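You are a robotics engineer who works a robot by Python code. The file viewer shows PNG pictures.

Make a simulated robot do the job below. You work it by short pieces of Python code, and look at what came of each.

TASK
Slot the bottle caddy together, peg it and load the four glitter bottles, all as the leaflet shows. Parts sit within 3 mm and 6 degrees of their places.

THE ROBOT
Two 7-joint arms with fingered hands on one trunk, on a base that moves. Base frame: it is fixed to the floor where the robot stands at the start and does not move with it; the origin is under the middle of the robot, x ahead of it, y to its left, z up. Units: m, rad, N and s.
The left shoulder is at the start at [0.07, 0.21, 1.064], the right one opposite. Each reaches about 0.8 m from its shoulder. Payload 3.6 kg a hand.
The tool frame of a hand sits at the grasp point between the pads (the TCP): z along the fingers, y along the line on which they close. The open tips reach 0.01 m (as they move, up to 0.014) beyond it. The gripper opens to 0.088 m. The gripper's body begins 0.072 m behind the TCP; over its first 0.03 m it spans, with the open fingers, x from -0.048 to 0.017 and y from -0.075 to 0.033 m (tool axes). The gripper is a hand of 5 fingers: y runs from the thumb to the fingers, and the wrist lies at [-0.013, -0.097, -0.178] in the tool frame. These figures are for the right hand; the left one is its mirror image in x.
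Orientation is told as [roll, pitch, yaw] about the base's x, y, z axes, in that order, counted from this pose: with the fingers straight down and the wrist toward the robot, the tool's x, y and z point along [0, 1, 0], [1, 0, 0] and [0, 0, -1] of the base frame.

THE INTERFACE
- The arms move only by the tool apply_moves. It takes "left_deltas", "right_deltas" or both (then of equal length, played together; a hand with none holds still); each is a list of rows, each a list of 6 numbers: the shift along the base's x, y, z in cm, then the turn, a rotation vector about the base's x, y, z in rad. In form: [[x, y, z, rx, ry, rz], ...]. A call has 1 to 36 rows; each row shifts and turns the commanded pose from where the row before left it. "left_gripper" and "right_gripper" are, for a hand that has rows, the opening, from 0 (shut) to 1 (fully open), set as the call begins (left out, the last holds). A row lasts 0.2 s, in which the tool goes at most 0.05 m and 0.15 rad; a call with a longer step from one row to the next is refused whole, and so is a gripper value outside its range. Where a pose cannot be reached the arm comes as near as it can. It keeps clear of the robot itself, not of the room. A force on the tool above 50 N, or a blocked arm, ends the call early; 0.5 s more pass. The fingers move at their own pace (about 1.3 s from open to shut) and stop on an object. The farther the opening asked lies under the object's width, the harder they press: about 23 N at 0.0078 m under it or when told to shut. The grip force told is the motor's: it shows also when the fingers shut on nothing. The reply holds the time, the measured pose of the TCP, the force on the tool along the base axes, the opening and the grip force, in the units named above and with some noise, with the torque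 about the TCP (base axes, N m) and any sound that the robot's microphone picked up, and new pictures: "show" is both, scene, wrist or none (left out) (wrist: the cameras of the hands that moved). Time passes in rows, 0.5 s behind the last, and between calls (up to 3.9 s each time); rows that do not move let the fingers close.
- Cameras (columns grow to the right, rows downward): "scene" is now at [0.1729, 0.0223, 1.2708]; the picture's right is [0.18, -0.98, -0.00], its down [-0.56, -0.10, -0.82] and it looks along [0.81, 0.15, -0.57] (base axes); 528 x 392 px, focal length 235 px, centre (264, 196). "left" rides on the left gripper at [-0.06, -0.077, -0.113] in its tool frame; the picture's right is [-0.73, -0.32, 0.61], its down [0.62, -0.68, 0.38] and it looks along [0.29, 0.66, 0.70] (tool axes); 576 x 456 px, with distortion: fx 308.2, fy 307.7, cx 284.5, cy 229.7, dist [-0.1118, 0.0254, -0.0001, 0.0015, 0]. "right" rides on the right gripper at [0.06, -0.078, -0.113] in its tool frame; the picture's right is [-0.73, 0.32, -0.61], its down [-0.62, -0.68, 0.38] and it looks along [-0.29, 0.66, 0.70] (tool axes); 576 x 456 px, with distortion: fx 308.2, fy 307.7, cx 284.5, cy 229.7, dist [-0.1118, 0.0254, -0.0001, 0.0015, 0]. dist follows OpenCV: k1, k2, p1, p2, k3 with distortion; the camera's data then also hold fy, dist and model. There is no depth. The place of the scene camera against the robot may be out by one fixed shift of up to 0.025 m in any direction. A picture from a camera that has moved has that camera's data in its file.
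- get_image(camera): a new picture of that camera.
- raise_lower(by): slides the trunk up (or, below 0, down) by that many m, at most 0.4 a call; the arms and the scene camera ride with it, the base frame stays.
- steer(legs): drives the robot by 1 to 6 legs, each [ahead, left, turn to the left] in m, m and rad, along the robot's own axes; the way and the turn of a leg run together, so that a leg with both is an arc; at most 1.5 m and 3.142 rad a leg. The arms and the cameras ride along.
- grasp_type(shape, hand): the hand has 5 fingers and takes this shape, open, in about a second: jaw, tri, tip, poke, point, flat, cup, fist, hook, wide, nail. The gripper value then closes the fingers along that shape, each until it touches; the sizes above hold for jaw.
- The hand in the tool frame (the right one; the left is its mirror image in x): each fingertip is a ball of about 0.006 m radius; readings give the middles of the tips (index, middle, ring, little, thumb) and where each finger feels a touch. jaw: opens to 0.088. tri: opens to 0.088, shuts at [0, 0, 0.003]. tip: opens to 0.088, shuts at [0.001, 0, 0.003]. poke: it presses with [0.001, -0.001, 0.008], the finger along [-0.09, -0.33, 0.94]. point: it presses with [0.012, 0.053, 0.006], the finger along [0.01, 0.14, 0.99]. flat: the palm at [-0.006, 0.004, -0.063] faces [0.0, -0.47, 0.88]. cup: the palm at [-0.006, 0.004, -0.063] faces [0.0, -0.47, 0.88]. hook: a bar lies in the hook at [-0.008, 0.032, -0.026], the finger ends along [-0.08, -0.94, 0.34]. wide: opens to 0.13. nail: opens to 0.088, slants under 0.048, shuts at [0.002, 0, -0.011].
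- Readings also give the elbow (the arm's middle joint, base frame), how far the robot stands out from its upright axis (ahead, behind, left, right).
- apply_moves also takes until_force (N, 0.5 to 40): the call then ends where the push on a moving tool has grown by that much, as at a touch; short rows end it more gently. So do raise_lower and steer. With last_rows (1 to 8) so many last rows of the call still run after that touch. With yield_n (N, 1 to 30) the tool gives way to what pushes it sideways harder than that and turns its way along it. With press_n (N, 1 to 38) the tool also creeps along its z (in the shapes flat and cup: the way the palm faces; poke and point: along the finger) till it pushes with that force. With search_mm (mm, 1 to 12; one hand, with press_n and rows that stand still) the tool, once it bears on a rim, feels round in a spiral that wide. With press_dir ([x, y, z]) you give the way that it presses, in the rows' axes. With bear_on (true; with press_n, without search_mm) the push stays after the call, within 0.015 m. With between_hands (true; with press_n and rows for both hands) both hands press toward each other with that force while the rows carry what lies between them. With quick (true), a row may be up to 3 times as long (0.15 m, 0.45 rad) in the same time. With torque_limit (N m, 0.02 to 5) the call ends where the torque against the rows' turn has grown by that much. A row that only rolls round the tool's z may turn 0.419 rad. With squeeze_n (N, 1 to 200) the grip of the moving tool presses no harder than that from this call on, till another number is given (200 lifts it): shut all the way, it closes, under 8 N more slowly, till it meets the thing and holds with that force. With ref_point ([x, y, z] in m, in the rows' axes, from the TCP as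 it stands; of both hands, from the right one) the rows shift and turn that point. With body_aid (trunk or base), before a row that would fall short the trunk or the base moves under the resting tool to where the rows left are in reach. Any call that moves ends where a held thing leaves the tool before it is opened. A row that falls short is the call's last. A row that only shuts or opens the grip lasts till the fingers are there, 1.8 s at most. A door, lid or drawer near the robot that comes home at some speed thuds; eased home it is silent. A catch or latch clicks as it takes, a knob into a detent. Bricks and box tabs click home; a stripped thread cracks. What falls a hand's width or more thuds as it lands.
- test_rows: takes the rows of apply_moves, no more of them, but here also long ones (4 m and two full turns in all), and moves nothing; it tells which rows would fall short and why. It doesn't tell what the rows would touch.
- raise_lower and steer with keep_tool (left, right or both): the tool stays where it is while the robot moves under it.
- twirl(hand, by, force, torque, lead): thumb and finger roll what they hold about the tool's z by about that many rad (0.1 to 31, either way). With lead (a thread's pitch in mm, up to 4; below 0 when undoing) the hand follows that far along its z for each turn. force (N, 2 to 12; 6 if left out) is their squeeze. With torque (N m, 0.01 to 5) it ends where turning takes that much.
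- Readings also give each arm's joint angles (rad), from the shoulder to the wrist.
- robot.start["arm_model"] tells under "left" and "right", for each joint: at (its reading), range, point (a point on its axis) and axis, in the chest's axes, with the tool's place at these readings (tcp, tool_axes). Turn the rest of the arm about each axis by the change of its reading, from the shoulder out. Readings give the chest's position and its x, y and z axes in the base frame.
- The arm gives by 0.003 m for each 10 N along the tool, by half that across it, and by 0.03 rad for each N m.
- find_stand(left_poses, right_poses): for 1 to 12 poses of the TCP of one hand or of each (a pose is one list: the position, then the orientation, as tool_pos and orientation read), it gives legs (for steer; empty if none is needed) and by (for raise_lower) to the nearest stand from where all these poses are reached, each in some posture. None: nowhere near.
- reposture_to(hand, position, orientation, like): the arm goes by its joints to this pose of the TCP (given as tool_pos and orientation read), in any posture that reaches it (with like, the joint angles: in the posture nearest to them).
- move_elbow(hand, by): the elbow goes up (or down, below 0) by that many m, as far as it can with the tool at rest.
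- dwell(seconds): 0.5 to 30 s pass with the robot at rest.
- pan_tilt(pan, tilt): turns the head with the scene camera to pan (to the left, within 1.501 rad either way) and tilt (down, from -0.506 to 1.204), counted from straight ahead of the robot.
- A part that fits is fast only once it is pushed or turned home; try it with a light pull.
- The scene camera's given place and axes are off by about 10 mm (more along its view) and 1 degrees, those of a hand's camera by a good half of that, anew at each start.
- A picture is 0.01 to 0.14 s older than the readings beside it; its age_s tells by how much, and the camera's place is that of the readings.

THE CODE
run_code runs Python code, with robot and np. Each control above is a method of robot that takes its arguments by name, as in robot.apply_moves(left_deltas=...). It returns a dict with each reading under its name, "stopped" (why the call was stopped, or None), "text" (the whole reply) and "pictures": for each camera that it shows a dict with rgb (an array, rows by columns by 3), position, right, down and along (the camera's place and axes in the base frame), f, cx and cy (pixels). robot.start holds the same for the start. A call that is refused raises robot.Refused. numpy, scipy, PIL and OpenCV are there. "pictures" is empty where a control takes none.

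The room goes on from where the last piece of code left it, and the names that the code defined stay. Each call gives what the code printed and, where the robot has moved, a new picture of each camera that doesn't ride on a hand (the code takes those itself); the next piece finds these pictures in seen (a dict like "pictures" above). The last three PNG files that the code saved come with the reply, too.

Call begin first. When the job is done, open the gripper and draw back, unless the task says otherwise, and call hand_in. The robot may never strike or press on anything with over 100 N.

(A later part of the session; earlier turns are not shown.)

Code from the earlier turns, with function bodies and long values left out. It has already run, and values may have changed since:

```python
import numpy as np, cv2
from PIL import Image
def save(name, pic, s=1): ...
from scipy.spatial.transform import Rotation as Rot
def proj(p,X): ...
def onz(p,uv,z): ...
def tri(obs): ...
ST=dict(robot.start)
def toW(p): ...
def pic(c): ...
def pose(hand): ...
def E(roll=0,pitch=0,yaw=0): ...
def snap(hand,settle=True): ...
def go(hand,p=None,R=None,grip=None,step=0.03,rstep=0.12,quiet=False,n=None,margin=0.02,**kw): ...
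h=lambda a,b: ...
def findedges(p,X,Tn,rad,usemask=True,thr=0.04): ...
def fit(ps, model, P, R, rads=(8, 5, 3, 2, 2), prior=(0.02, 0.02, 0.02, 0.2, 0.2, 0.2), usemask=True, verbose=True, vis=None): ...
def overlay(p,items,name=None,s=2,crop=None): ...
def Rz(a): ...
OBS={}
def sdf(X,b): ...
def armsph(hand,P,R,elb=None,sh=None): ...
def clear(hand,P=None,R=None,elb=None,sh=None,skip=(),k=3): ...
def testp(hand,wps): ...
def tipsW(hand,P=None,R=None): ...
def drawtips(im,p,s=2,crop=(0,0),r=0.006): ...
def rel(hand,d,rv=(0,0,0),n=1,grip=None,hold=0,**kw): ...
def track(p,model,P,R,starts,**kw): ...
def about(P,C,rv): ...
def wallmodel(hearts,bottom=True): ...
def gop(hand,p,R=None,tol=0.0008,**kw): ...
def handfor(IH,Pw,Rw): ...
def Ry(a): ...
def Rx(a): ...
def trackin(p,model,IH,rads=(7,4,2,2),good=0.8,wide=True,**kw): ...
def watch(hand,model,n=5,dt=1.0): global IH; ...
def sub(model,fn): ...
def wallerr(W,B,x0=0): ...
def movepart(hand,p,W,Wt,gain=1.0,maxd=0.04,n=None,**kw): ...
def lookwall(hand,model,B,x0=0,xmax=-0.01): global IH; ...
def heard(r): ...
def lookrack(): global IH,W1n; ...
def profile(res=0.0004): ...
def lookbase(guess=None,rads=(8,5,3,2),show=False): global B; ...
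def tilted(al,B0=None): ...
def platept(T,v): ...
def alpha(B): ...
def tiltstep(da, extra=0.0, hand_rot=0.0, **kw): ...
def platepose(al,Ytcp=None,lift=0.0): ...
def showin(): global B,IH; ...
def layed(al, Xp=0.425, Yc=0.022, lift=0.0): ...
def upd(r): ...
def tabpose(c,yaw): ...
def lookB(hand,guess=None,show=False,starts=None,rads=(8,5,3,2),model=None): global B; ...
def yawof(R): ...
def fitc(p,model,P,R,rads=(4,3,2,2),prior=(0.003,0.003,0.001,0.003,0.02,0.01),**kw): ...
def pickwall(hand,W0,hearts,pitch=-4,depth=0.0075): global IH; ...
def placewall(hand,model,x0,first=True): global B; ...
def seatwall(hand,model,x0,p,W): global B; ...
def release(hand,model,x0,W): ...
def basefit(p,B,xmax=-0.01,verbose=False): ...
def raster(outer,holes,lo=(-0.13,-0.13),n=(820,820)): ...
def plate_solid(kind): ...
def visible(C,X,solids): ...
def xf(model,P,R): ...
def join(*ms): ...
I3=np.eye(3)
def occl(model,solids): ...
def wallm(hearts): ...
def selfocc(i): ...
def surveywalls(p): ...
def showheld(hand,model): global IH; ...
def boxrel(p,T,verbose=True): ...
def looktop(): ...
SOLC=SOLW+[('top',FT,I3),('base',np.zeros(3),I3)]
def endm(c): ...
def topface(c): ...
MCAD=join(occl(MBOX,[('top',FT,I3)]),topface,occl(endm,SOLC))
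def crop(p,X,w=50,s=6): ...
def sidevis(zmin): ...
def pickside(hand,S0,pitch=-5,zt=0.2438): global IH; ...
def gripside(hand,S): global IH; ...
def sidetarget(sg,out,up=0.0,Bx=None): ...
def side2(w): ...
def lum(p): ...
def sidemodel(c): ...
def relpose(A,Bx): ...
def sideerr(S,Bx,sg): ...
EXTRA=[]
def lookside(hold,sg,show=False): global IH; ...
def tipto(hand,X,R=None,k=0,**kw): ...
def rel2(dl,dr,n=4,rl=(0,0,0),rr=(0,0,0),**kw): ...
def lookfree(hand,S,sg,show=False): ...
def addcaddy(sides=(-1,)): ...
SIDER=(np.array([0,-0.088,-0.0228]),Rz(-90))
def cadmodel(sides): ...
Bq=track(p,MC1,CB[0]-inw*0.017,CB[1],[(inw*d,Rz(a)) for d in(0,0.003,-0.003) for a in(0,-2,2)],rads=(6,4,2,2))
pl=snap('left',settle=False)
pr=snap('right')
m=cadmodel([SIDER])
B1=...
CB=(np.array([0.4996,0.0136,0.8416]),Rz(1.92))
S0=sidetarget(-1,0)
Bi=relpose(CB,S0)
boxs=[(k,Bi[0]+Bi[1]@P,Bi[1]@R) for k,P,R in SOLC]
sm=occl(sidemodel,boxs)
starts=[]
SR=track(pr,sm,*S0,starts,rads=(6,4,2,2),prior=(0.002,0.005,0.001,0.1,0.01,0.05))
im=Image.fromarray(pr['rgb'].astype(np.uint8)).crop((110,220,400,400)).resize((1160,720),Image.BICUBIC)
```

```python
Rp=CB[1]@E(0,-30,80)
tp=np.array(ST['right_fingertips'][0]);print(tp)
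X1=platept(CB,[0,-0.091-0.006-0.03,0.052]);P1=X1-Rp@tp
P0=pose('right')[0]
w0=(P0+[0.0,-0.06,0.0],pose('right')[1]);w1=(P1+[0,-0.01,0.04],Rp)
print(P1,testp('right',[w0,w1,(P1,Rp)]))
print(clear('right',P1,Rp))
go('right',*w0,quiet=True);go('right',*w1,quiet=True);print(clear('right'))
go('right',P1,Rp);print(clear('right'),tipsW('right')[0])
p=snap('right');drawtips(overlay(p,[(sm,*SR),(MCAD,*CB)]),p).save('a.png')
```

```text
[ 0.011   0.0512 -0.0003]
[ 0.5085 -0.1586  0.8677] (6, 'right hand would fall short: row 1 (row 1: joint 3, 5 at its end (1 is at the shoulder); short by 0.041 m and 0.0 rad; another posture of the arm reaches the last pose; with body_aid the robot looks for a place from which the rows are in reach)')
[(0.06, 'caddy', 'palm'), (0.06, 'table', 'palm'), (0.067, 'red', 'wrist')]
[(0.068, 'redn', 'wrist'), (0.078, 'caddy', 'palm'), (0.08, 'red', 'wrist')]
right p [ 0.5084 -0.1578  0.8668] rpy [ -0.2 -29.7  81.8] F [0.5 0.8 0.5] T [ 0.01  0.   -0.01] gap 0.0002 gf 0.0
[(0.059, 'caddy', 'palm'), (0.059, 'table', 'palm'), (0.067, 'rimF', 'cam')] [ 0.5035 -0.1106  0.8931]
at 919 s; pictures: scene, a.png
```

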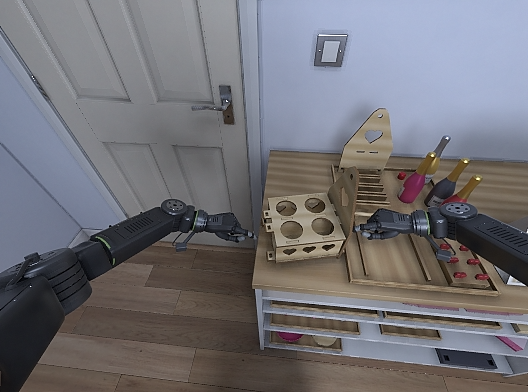

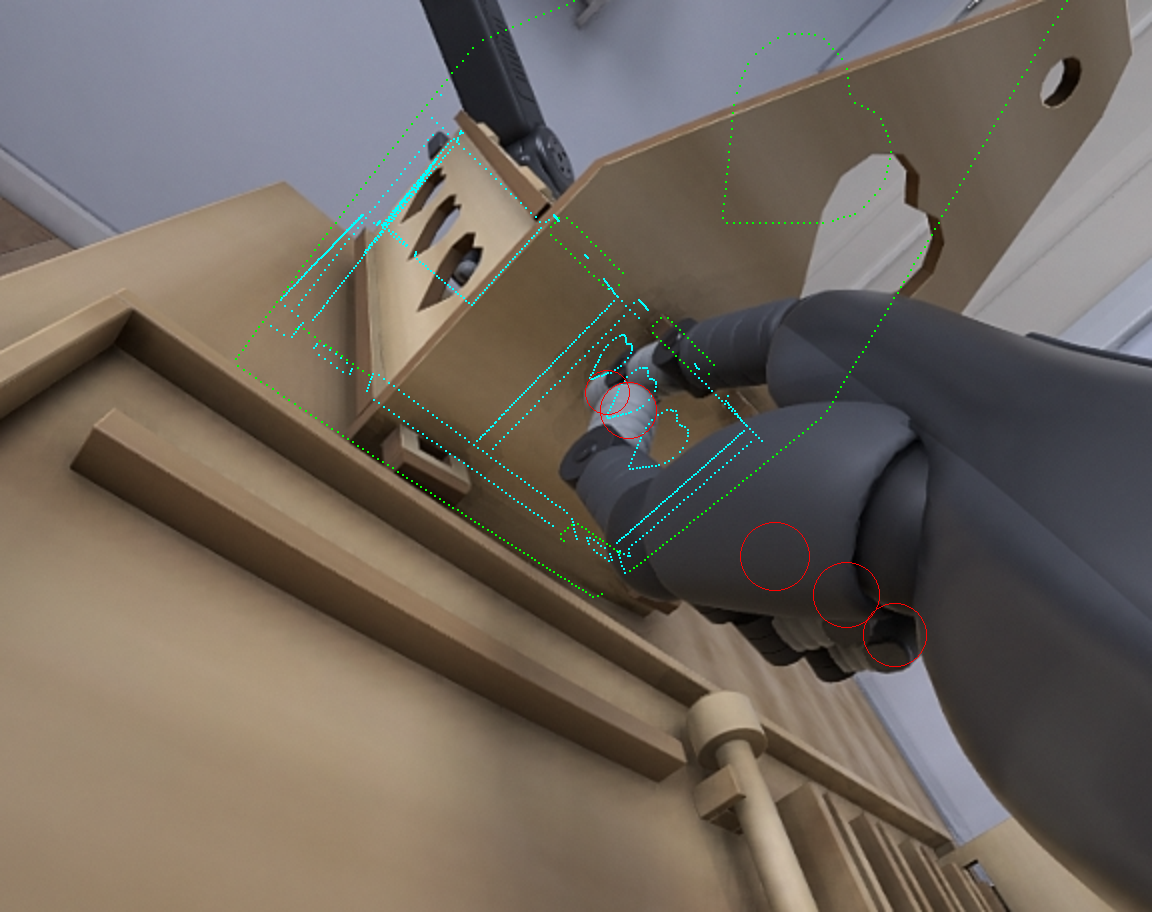

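```python
ps=pic('scene')
Image.fromarray(ps['rgb'].astype(np.uint8)).crop((230,140,420,300)).resize((1140,960),Image.BICUBIC).save('a.png')
pl=snap('left',settle=False);save('b.png',pl,2)
save('c.png',p,2)
print(ST['right_joint angles'])
```

```text
[0.984, 0.815, -1.396, 1.016, 2.672, -1.1, -1.866]
at 919 s; pictures: a.png, b.png, c.png
```

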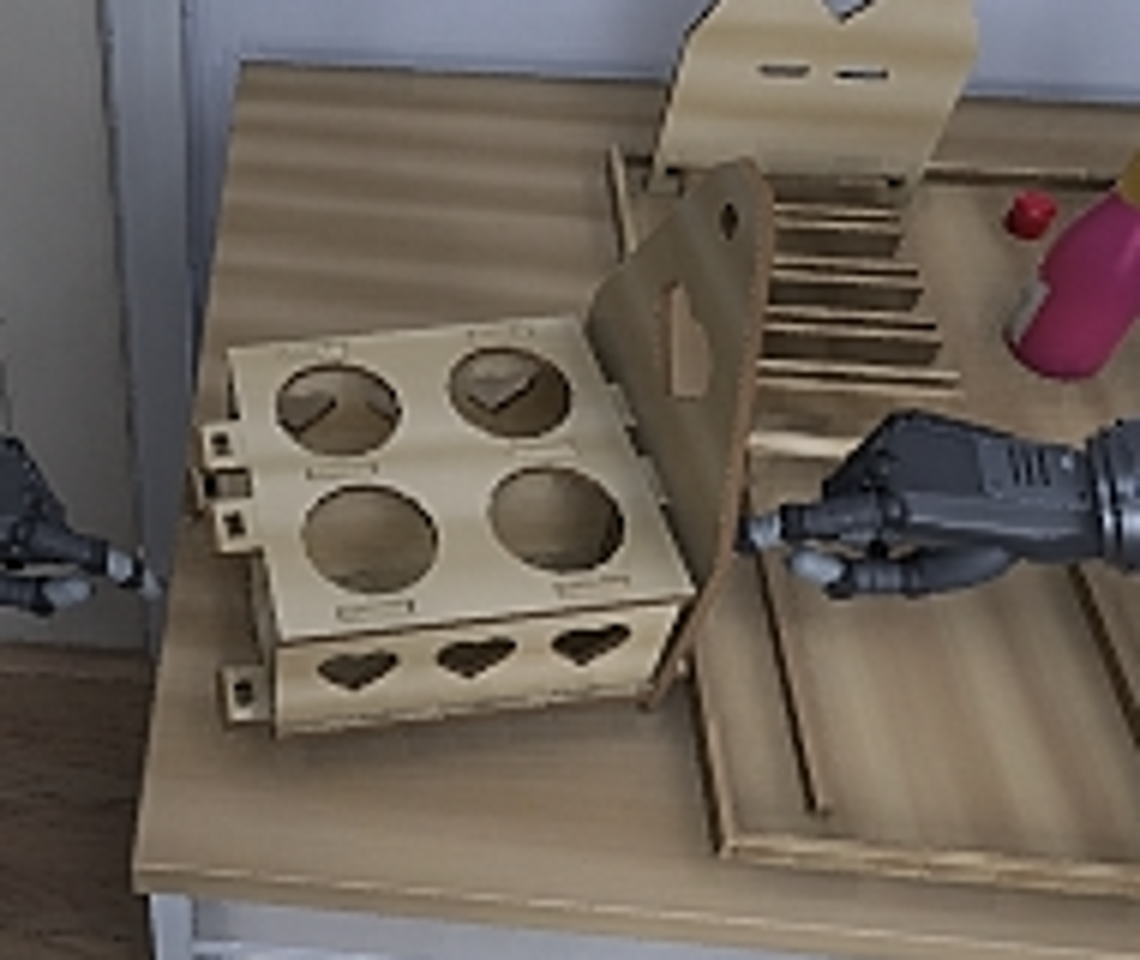

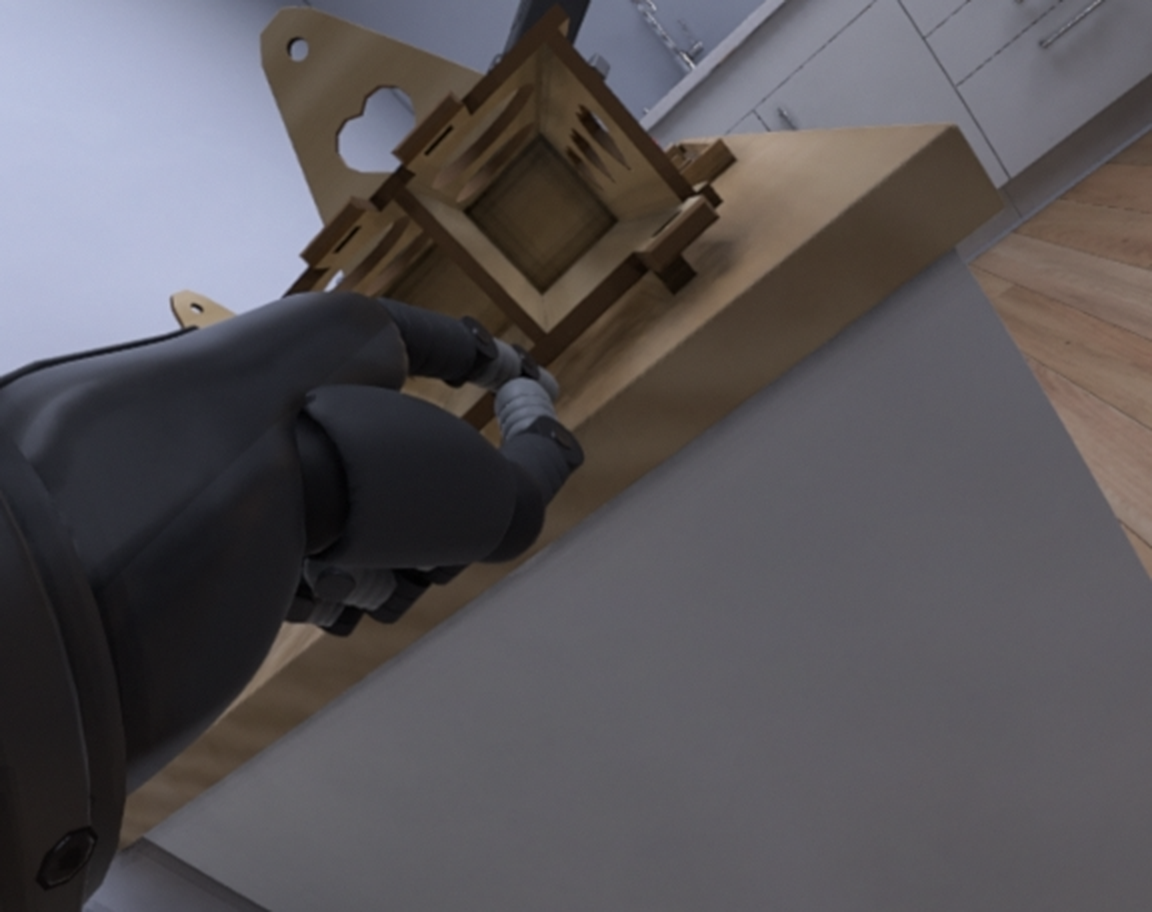

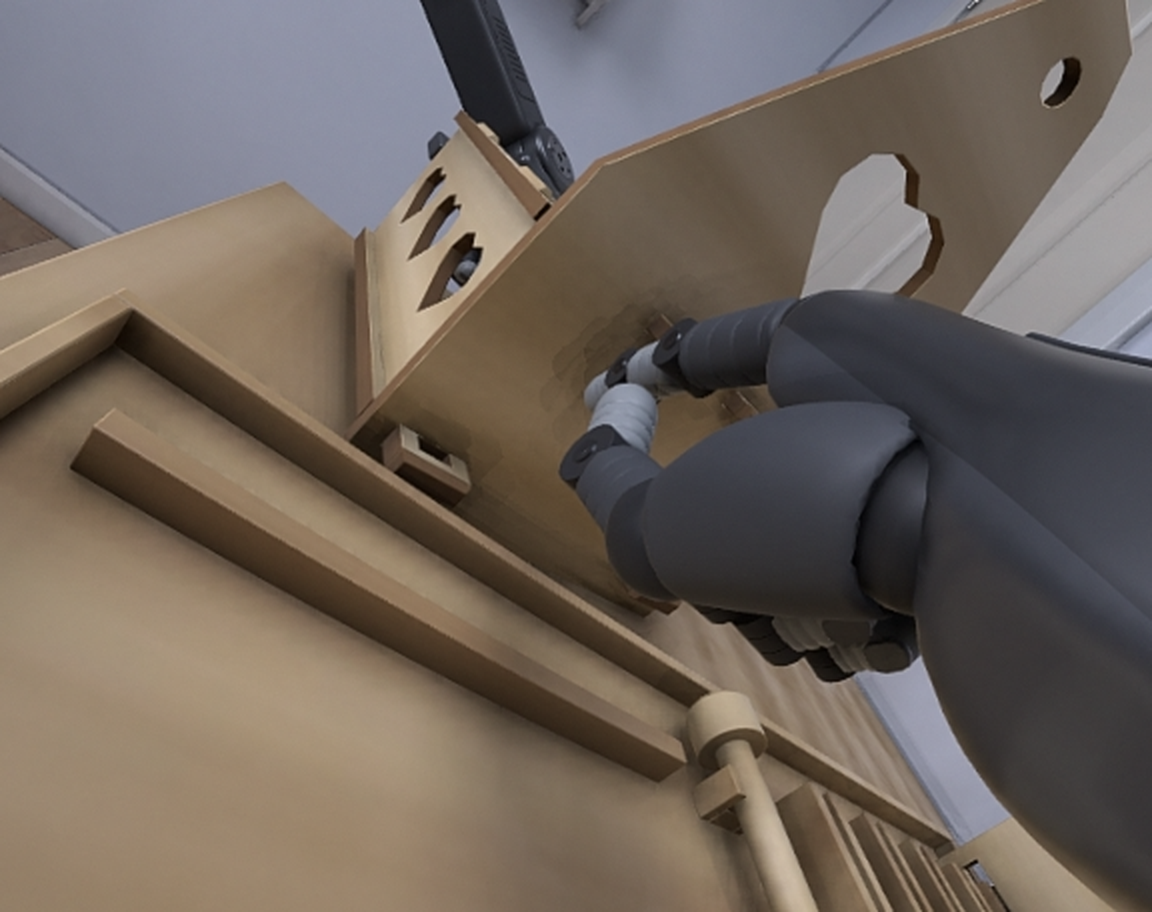

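```python
cs=np.array([(228,350),(578,318),(697,595),(280,640)])/6+[230,140]-0.5
Q=onz(ps,cs,0.9176);print(Q,Q.mean(0))
ey=((Q[0]-Q[1])+(Q[3]-Q[2]));yw=np.degrees(np.arctan2(-ey[0],ey[1]));print(yw)
# direct pnp from hand pictures
M=np.array([[-0.08,0.085,0.076],[-0.08,0.085,0.0]])
B0=(np.r_[Q.mean(0)[:2],0.8416],Rz(yw))
best=None
starts=[(np.array([dx,dy,0]),Rz(a)) for dx in(-0.008,0,0.008) for dy in(-0.008,0,0.008) for a in(-2,0,2)]
B2=track(pl,MCAD,*B0,starts,rads=(8,5,3,2,2),prior=(0.02,0.02,0.001,0.002,0.002,0.1))
overlay(pl,[(MCAD,*B2)],'a.png',2);overlay(p,[(MCAD,*B2)],'b.png',2)
```

```text
[[ 0.5951  0.1052  0.9176]
 [ 0.6334 -0.0644  0.9176]
 [ 0.4746 -0.0995  0.9176]
 [ 0.4367  0.0704  0.9176]] [0.5349 0.0029 0.9176]
12.651628202689054
track [529.5  -0.9 839.7] rpy [-0.1  -0.03 17.65] score 265/540
at 919 s; pictures: a.png, b.png
```

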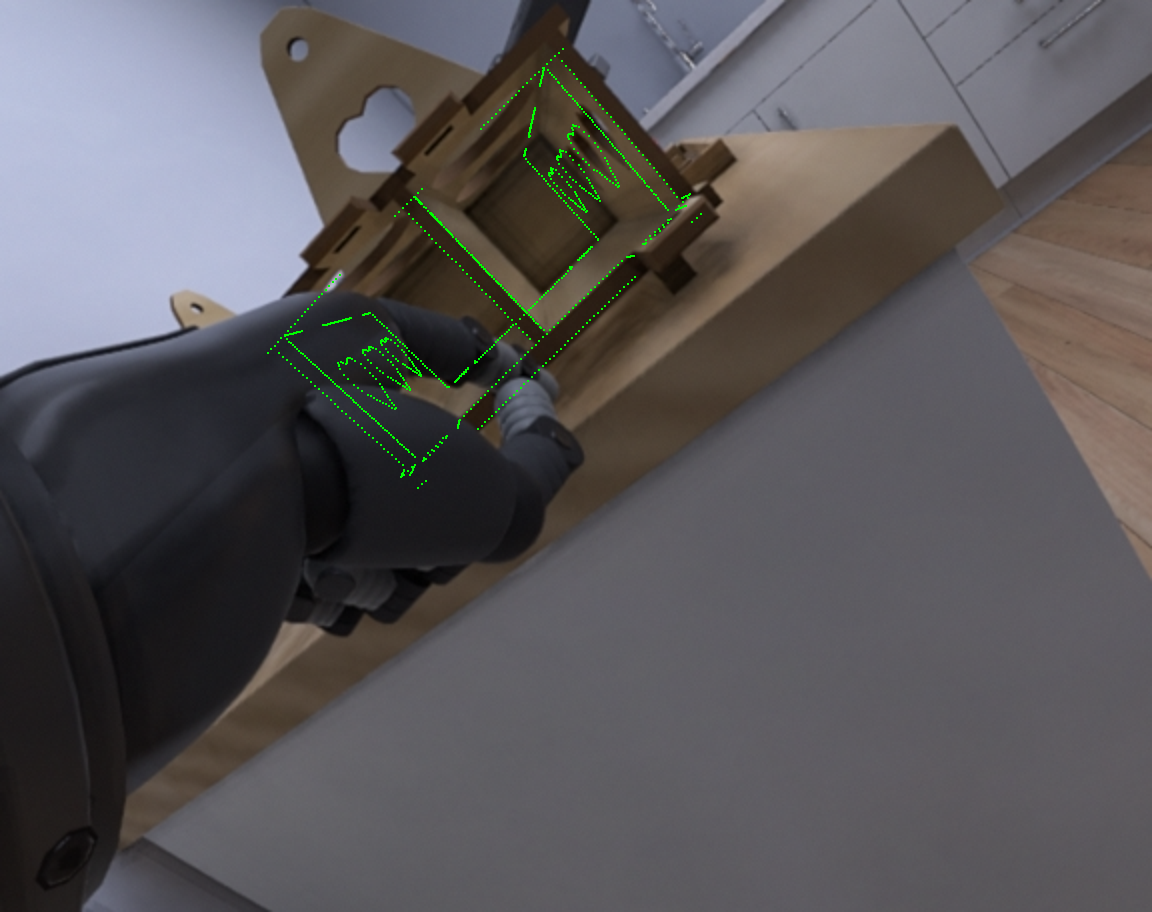

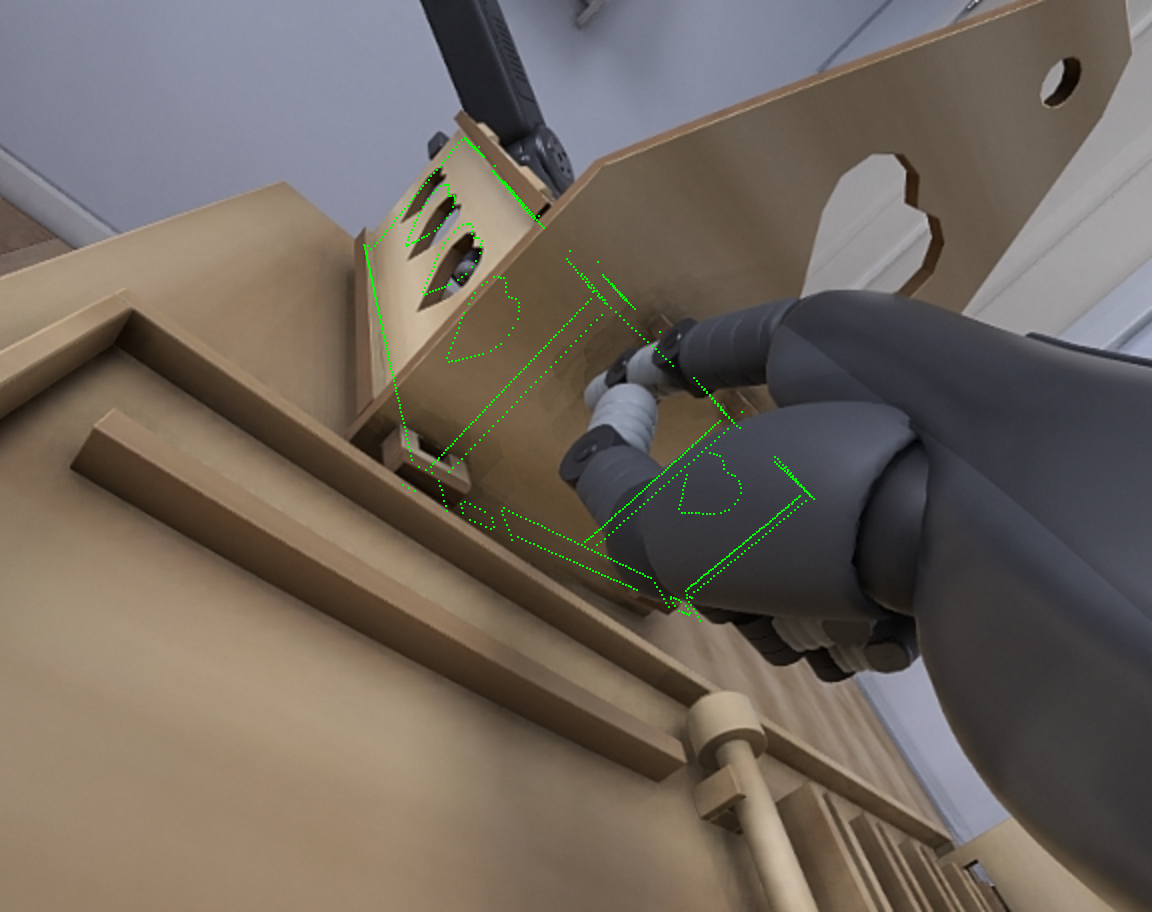

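```python
c0=np.array([(543,398),(669,398),(681,506),(537,497)])/2-0.5
Q0=onz(ps,c0,0.9176);ey0=((Q0[0]-Q0[1])+(Q0[3]-Q0[2]));yw0=np.degrees(np.arctan2(-ey0[0],ey0[1]));print(Q0.mean(0),yw0)
B0=(np.r_[(Q.mean(0)-Q0.mean(0)+CB[0])[:2],0.8416],Rz(yw-yw0+1.92));print(B0[0],yawof(B0[1]))
def score(p,model,Pn,Rn):
    M,Tn=model(Rn.T@(p['position']-Pn)) if callable(model) else model
    X=Pn+M@Rn.T;e,n,ok=findedges(p,X,Tn@Rn.T,2,True);r=np.abs(((proj(p,X)-e)*n).sum(1))
    return (ok*np.exp(-(r/0.35)**2)).sum(),ok.sum()
def track2(ps_,model,P,R,starts,**kw):
    best=None
    for dP,dR in starts:
        Pn,Rn=fit(ps_,model,P+dP,dR@R,verbose=False,**kw)
        sc=[score(q,model,Pn,Rn) for q in ps_];t=sum(s[0] for s in sc)
        if best is None or t>best[0]:best=(t,Pn,Rn,sc)
    t,Pn,Rn,sc=best;print('track2',(Pn*1000).round(1),'rpy',Rot.from_matrix(Rn).as_euler('xyz',degrees=True).round(2),np.round(sc).tolist());return Pn,Rn
mo=occl(MCAD,[('side',*SIDER)])
starts=[(np.array([dx,dy,0]),Rz(a)) for dx in(-0.004,0,0.004) for dy in(-0.004,0.004) for a in(-1,1)]
B2=track2([pl,p],mo,*B0,starts,rads=(7,4,2,2),prior=(0.02,0.02,0.0005,0.001,0.001,0.1))
overlay(pl,[(mo,*B2)],'a.png',2);overlay(p,[(mo,*B2)],'b.png',2)
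```

```text
[0.517  0.0046 0.9176] 3.5402586511572585
[0.5175 0.012  0.8416] 11.031369551531794
track2 [518.6  11.5 841.6] rpy [-0.02 -0.02 13.27] [[319.0, 623.0], [85.0, 301.0]]
at 919 s; pictures: a.png, b.png
```

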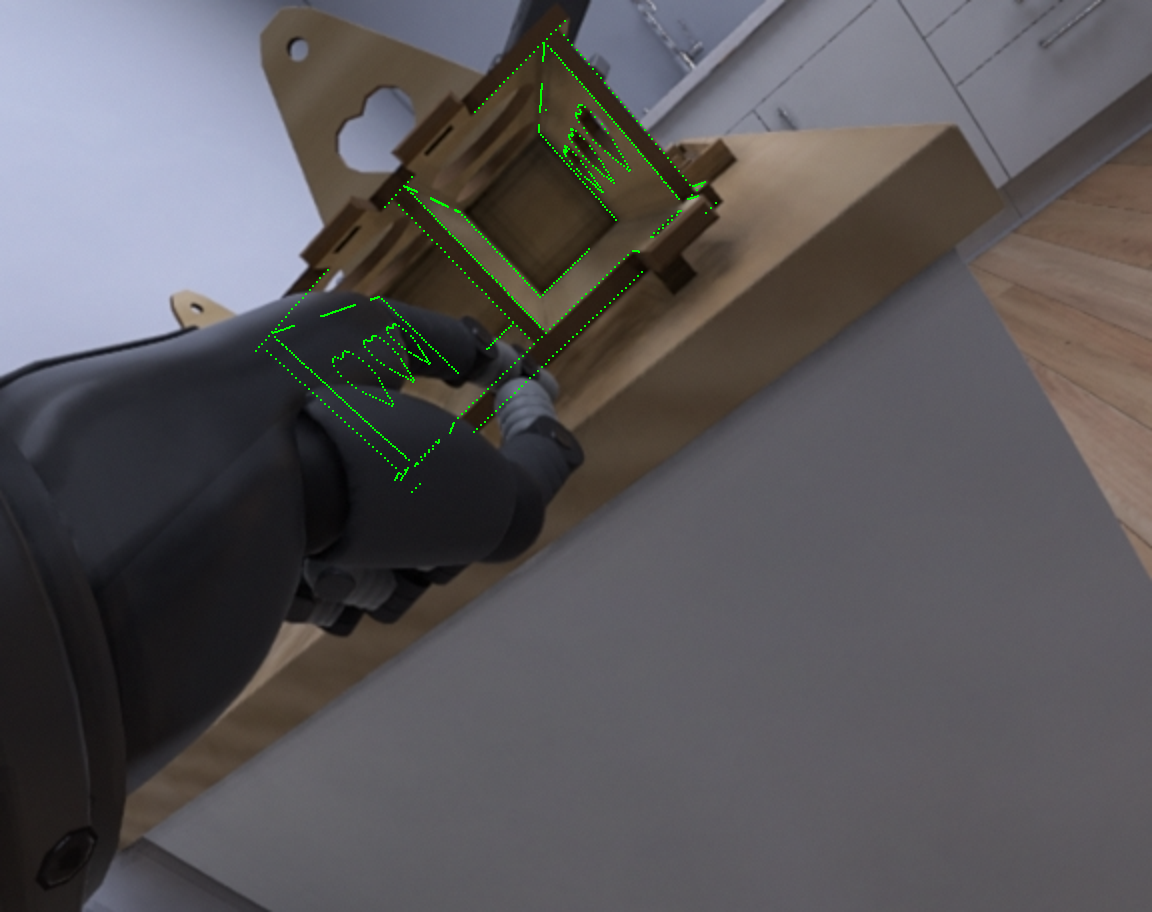

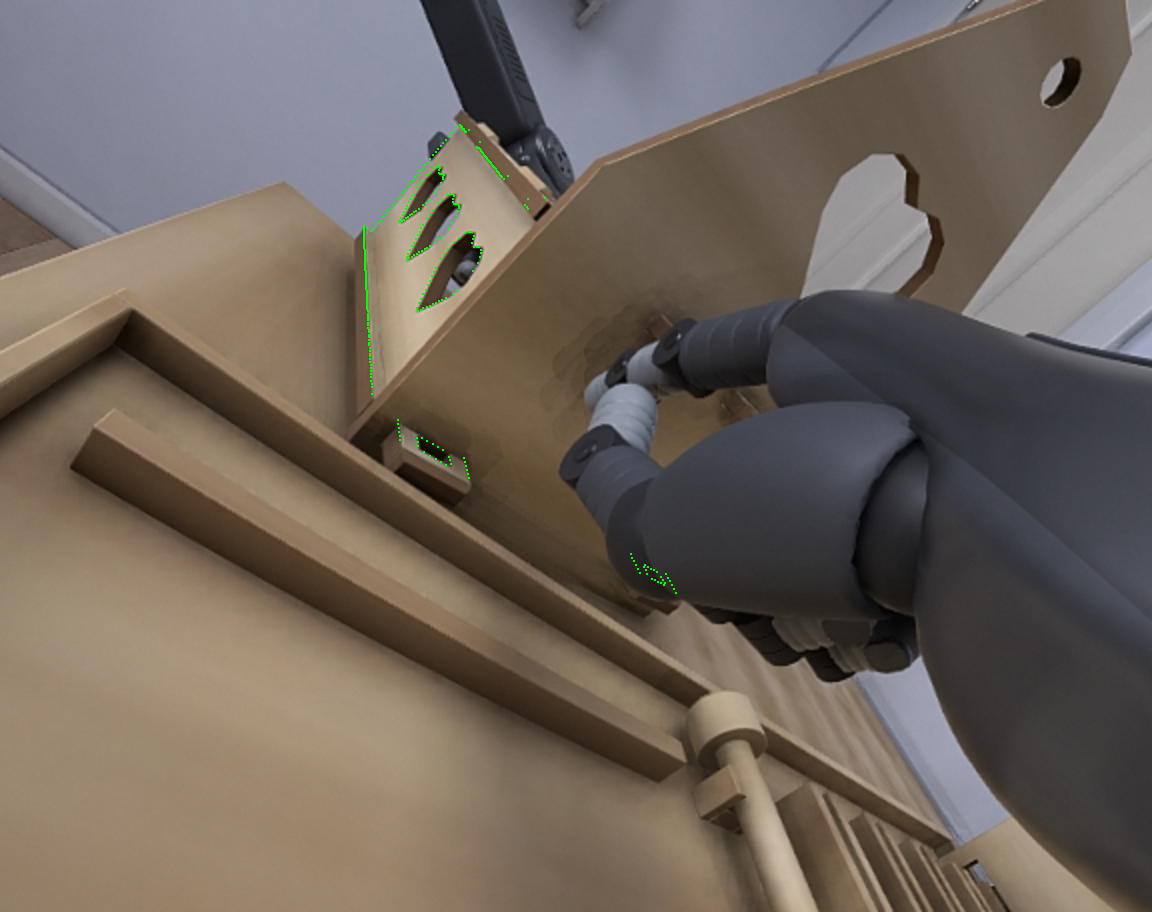

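```python
CB=(np.array([0.5186,0.0115,0.8416]),Rz(13.27));inw=CB[1][:,1];addcaddy(sides=(-1,))
S0=sidetarget(-1,0)
Bi=relpose(CB,S0);boxs=[(k,Bi[0]+Bi[1]@P,Bi[1]@R) for k,P,R in SOLC];sm=occl(sidemodel,boxs)
starts=[]
for a in(3,4.5,6,7.5,9):
    for o in(0,0.003):
        dP,dR=about(S0[0],platept(CB,[0,-0.088,-0.004]),CB[1]@np.array([a,0,0.]));starts.append((dP-o*inw,dR))
SR=track2([p,pl],sm,*S0,starts,rads=(8,5,3,2),prior=(0.002,0.005,0.001,0.1,0.01,0.05))
print(sideerr(SR,CB,-1).round(1))
print('tip in box',(tipsW('right')[[0,4]]-CB[0])@CB[1]*1000)
overlay(pl,[(sm,*SR)],'a.png',2);overlay(p,[(sm,*SR)],'b.png',2)
```

```text
track2 [539.7 -75.2 818.6] rpy [  0.2    2.64 -77.16] [[158.0, 322.0], [79.0, 231.0]]
[[ 0.6  1.6 -0.5]
 [ 0.6  2.5 -0.1]
 [ 0.3  5.6 -0.1]]
tip in box [[ -42.3947 -115.2396   51.5786]
 [ -58.7235 -146.8673   57.7203]]
at 919 s; pictures: a.png, b.png
```

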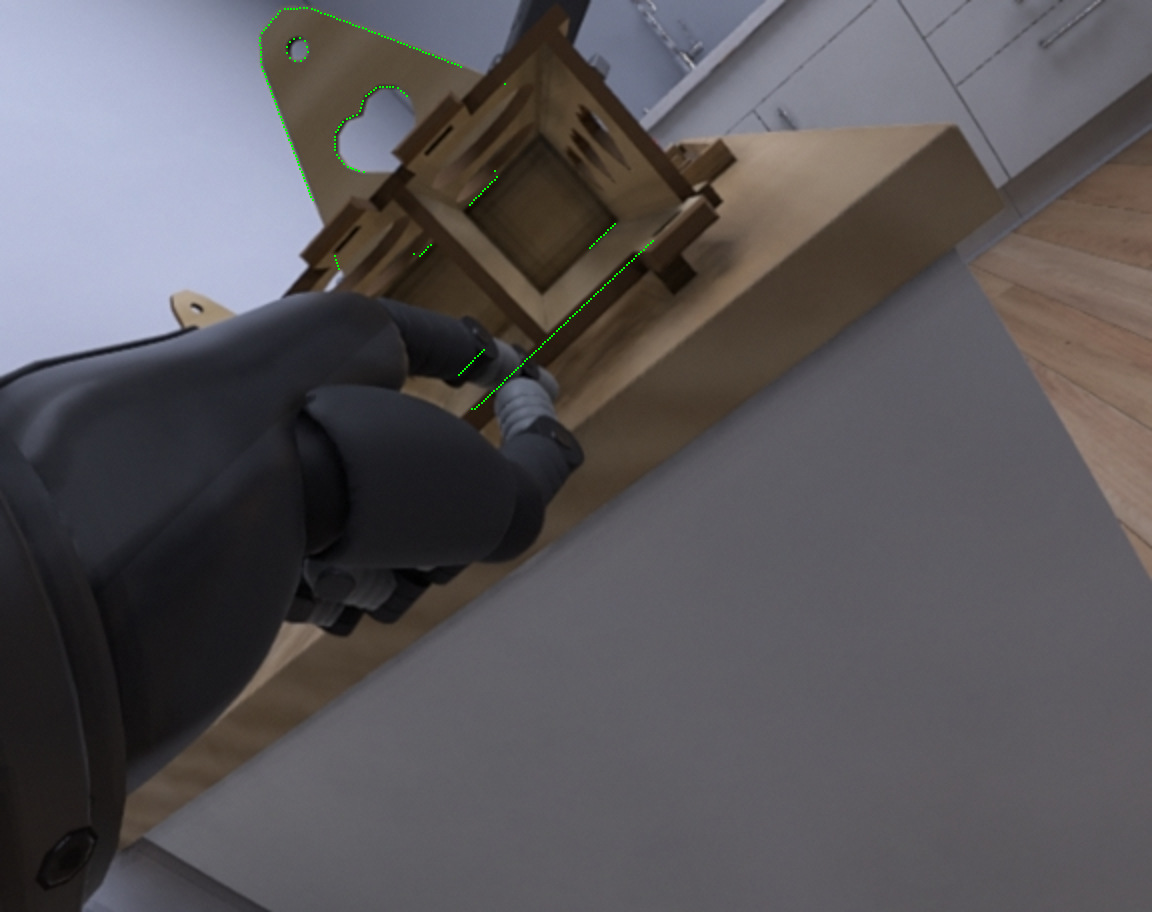

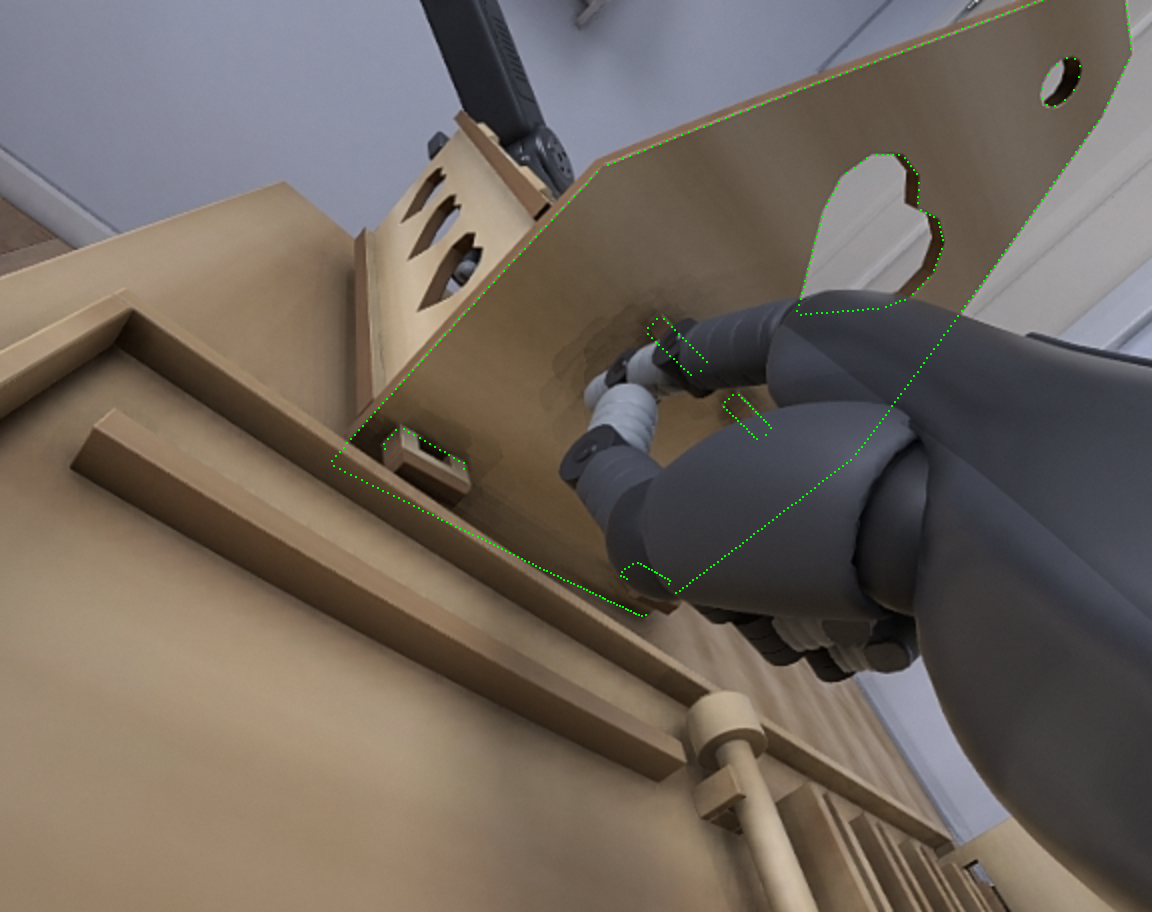

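```python
def fingsph(hand,P,R):
    T=np.array(ST[hand+'_fingertips']);o=[]
    for i,t in enumerate(T):
        b=np.array([t[0],0.022,-0.055]) if i<4 else np.array([0.005*(1 if hand=='right' else -1),-0.03,-0.06])
        o+=[np.r_[t,0.007],np.r_[t+(b-t)*0.35,0.011],np.r_[t+(b-t)*0.7,0.013]]
    o=np.array(o);return np.c_[P+o[:,:3]@R.T,o[:,3]]
def pclear(hand,wps,skip=(),fing=True):
    P0,R0_=pose(hand);res={}
    for P1,R1 in wps:
        rv=Rot.from_matrix(R1@R0_.T).as_rotvec();n=max(2,int(np.linalg.norm(np.array(P1)-P0)/0.008),int(np.linalg.norm(rv)/0.05))
        for t in np.linspace(0,1,n+1)[1:]:
            P=P0+(np.array(P1)-P0)*t;R=Rot.from_rotvec(rv*t).as_matrix()@R0_
            S,names=armsph(hand,P,R)
            if fing: F=fingsph(hand,P,R);S=np.vstack([S,F]);names=names+['f%d'%(i//3) for i in range(len(F))]
            for k,b in OBS.items():
                if k in skip:continue
                d=sdf(S[:,:3],b)-S[:,3];i=d.argmin()
                if k not in res or d[i]<res[k][0]:res[k]=(round(float(d[i]),4),k,names[i])
        P0,R0_=np.array(P1),R1
    return sorted(res.values())[:3]
def sgo(hand,wps,mc=0.008,skip=(),dry=False,**kw):
    n,t=testp(hand,wps);c=pclear(hand,wps,skip)
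    ok=t.startswith('every') and c[0][0]>=mc
    print(hand,'clear',c,'' if t.startswith('every') else t[:300])
    if dry:return ok
    if not ok: raise Exception('path refused')
    for P,R in wps: r=go(hand,np.array(P),R,quiet=True,**kw)
    e=np.linalg.norm(pose(hand)[0]-wps[-1][0])
    if e>0.004:print('  off by',e)
    return r
def tipP(hand,X,R,k=0): return np.array(X)-R@np.array(ST[hand+'_fingertips'][k])
Rl=Rz(8)@E(0,-30,-85);Rr=Rz(8)@E(0,-30,80)
XL=platept(CB,[0.056,0.106+0.006+0.012,-0.004]);XR=platept(CB,[-0.05,-0.091-0.006-0.018,0.04])
print(XL,XR,tipsW('left')[0])
PL0=pose('left')[0]
sgo('left',[(PL0+[0,0.012,0],pose('left')[1]),(tipP('left',XL+[0,0.008,0],Rl),Rl),(tipP('left',XL,Rl),Rl)],dry=True)
sgo('right',[(tipP('right',XR,Rr),Rr)],dry=True)
# tray rim check
pts=np.array([[0.394,-0.1095,0.841],[0.5,-0.1095,0.841],[0.6,-0.1095,0.841],[0.394,-0.13,0.841]]);print(proj(p,pts)*2)
```

```text
[0.5446 0.145  0.8376] [ 0.4963 -0.1119  0.8816] [0.4955 0.1418 0.8383]
left clear [(0.011, 'caddy', 'f0'), (0.015, 'table', 'f0'), (0.201, 'cs-1_0', 'f0')] 
right clear [(0.002, 'caddy', 'f0'), (0.016, 'cs-1_0', 'f0'), (0.0336, 'rimL', 'f0')] 
[[132.9661 265.6683]
 [471.6631 506.7489]
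 [684.4146 652.0539]
 [ 84.9477 286.6497]]
at 919 s; pictures: scene
```

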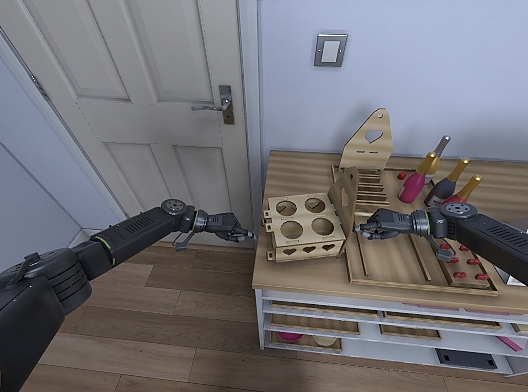

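```python
print(onz(pr,h(229,842),0.841),onz(p,h(122,290),0.841),tri([(pr,h(229,842)),(p,h(122,290))]))
print('rod head',tri([(pr,h(646,745)),(p,h(725,725))]))
sgo('left',[(PL0+[0,0.012,0],pose('left')[1]),(tipP('left',XL+[0,0.008,0],Rl),Rl),(tipP('left',XL,Rl),Rl)])
sgo('right',[(tipP('right',XR,Rr),Rr)],skip=('caddy',))
def tipbox(hand,p=None,k=0):
    t=tipsW(hand)[k] if p is None else tipsW(hand,p['tP'],p['tR'])[k]
    return (t-CB[0])@CB[1]
pl=snap('left');p=snap('right')
print(tipbox('left',pl),tipbox('right',p))
drawtips(overlay(pl,[(mo,*CB)]),pl).save('a.png');drawtips(overlay(p,[(mo,*CB),(sm,*SR)]),p).save('b.png')
```

```text
[ 0.3889 -0.1146  0.841 ] [ 0.398 -0.122  0.841] (array([ 0.3937, -0.1127,  0.8344]), [3.8, 4.6])
rod head (array([ 0.6107, -0.1367,  0.8409]), [0.3, 0.4])
left clear [(0.011, 'caddy', 'f0'), (0.015, 'table', 'f0'), (0.201, 'cs-1_0', 'f0')] 
right clear [(0.016, 'cs-1_0', 'f0'), (0.0336, 'rimL', 'f0'), (0.0475, 'table', 'palm')] 
[ 0.0565  0.1212 -0.0039] [-0.0502 -0.1148  0.0415]
at 923 s; pictures: scene, a.png, b.png
```

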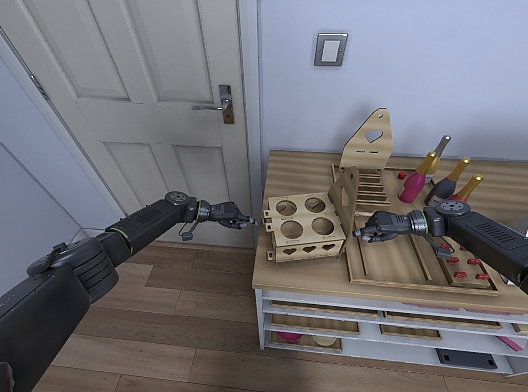

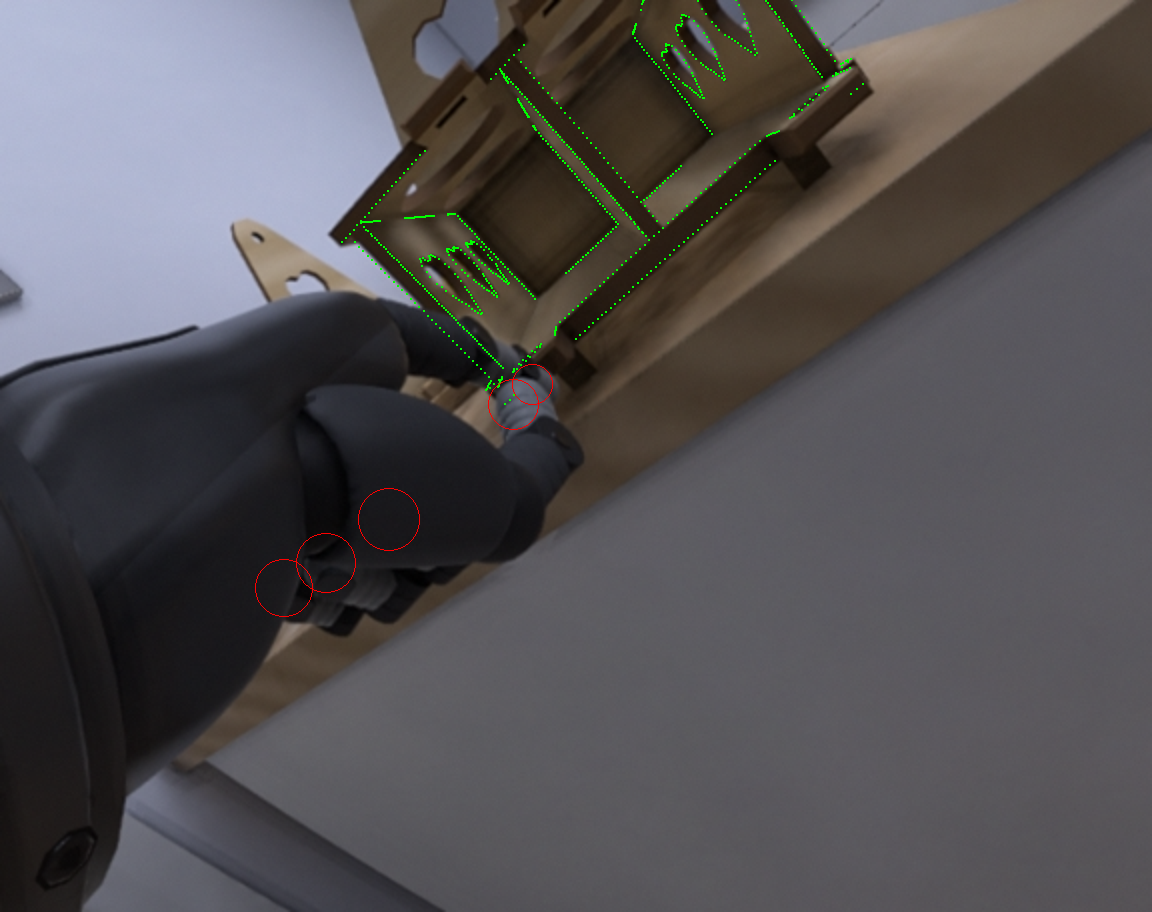

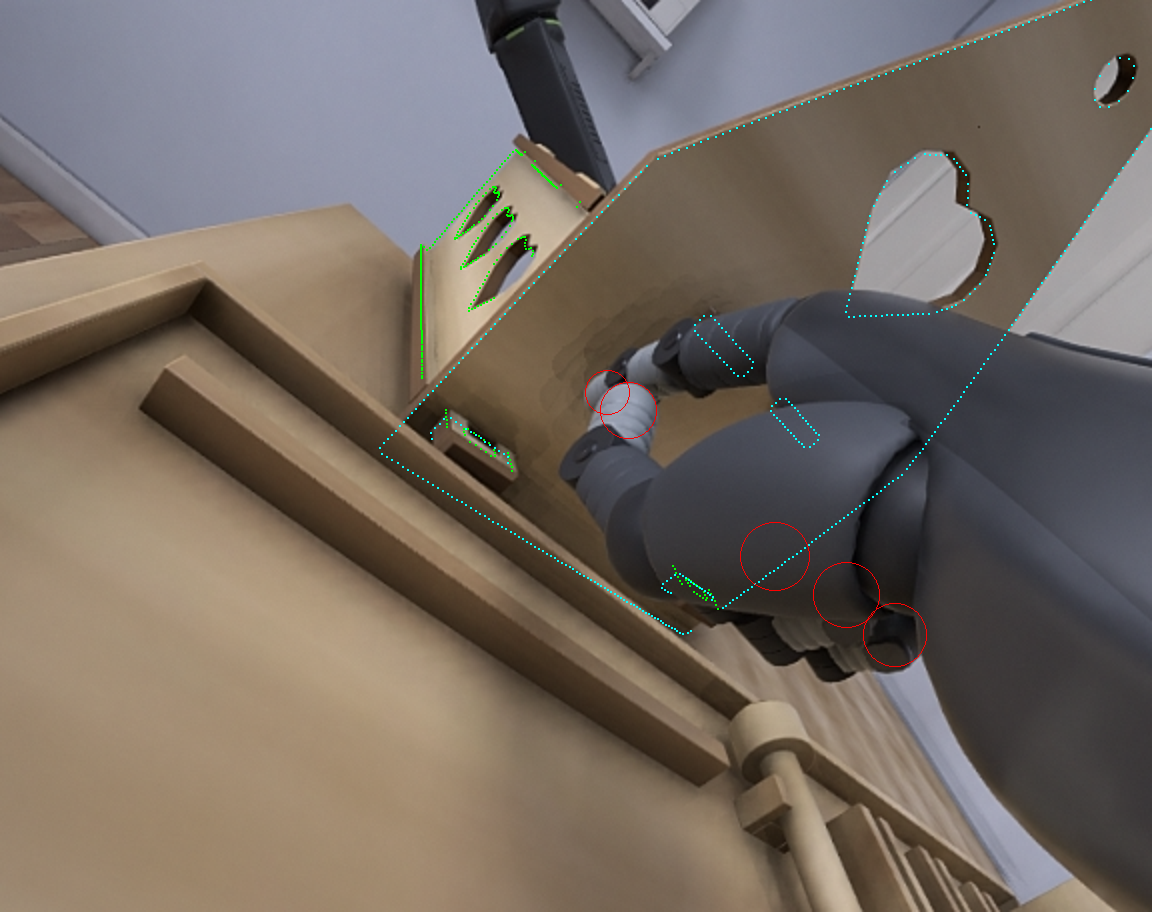

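```python
r=rel2(-inw*0.0085,inw*0.012,n=6,until_force=2.5)
r=rel('right',inw*0.005,n=4,until_force=2.0)
pl=snap('left');p=snap('right')
bl,br=tipbox('left',pl),tipbox('right',p);print(bl,br,toW(ST['left_mean force']),toW(ST['right_mean force']))
def carry(Bt,bl,br,n=8,**kw):
    # move both finger tips along with the caddy from CB to Bt
    dl=platept(Bt,bl)-platept(CB,bl);dr=platept(Bt,br)-platept(CB,br)
    return rel2(dl,dr,n=n,**kw)
Bt=(np.array([0.517,0.013,0.8416]),Rz(7.5))
r=carry(Bt,bl,br,until_force=5)
pl=snap('left');p=snap('right');print(toW(ST['left_mean force']),toW(ST['right_mean force']))
starts=[(np.array([dx,0,0]),Rz(a)) for dx in(-0.003,0,0.003) for a in(0,1.5)]
CB=track2([pl,p],mo,*Bt,starts,rads=(7,4,2,2),prior=(0.02,0.02,0.0005,0.001,0.001,0.1));inw=CB[1][:,1]
print(tipbox('left',pl),tipbox('right',p))
drawtips(overlay(pl,[(mo,*CB)]),pl).save('a.png');drawtips(overlay(p,[(mo,*CB),(sm,*sidetarget(-1,0))]),p).save('b.png')
```

```text
[ 0.0546  0.1137 -0.0057] [-0.0517 -0.1001  0.0391] [ 0.2071 -0.3522  0.18  ] [-0.3263 -0.4176  0.    ]
[ 0.3276  1.7999 -1.01  ] [-0.2409 -2.2737 -0.34  ]
track2 [518.   12.1 841.4] rpy [-0.11  0.08  9.21] [[353.0, 735.0], [126.0, 320.0]]
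[ 0.0587  0.1131 -0.0057] [-0.0556 -0.0947  0.0394]
at 931 s; pictures: scene, a.png, b.png
```

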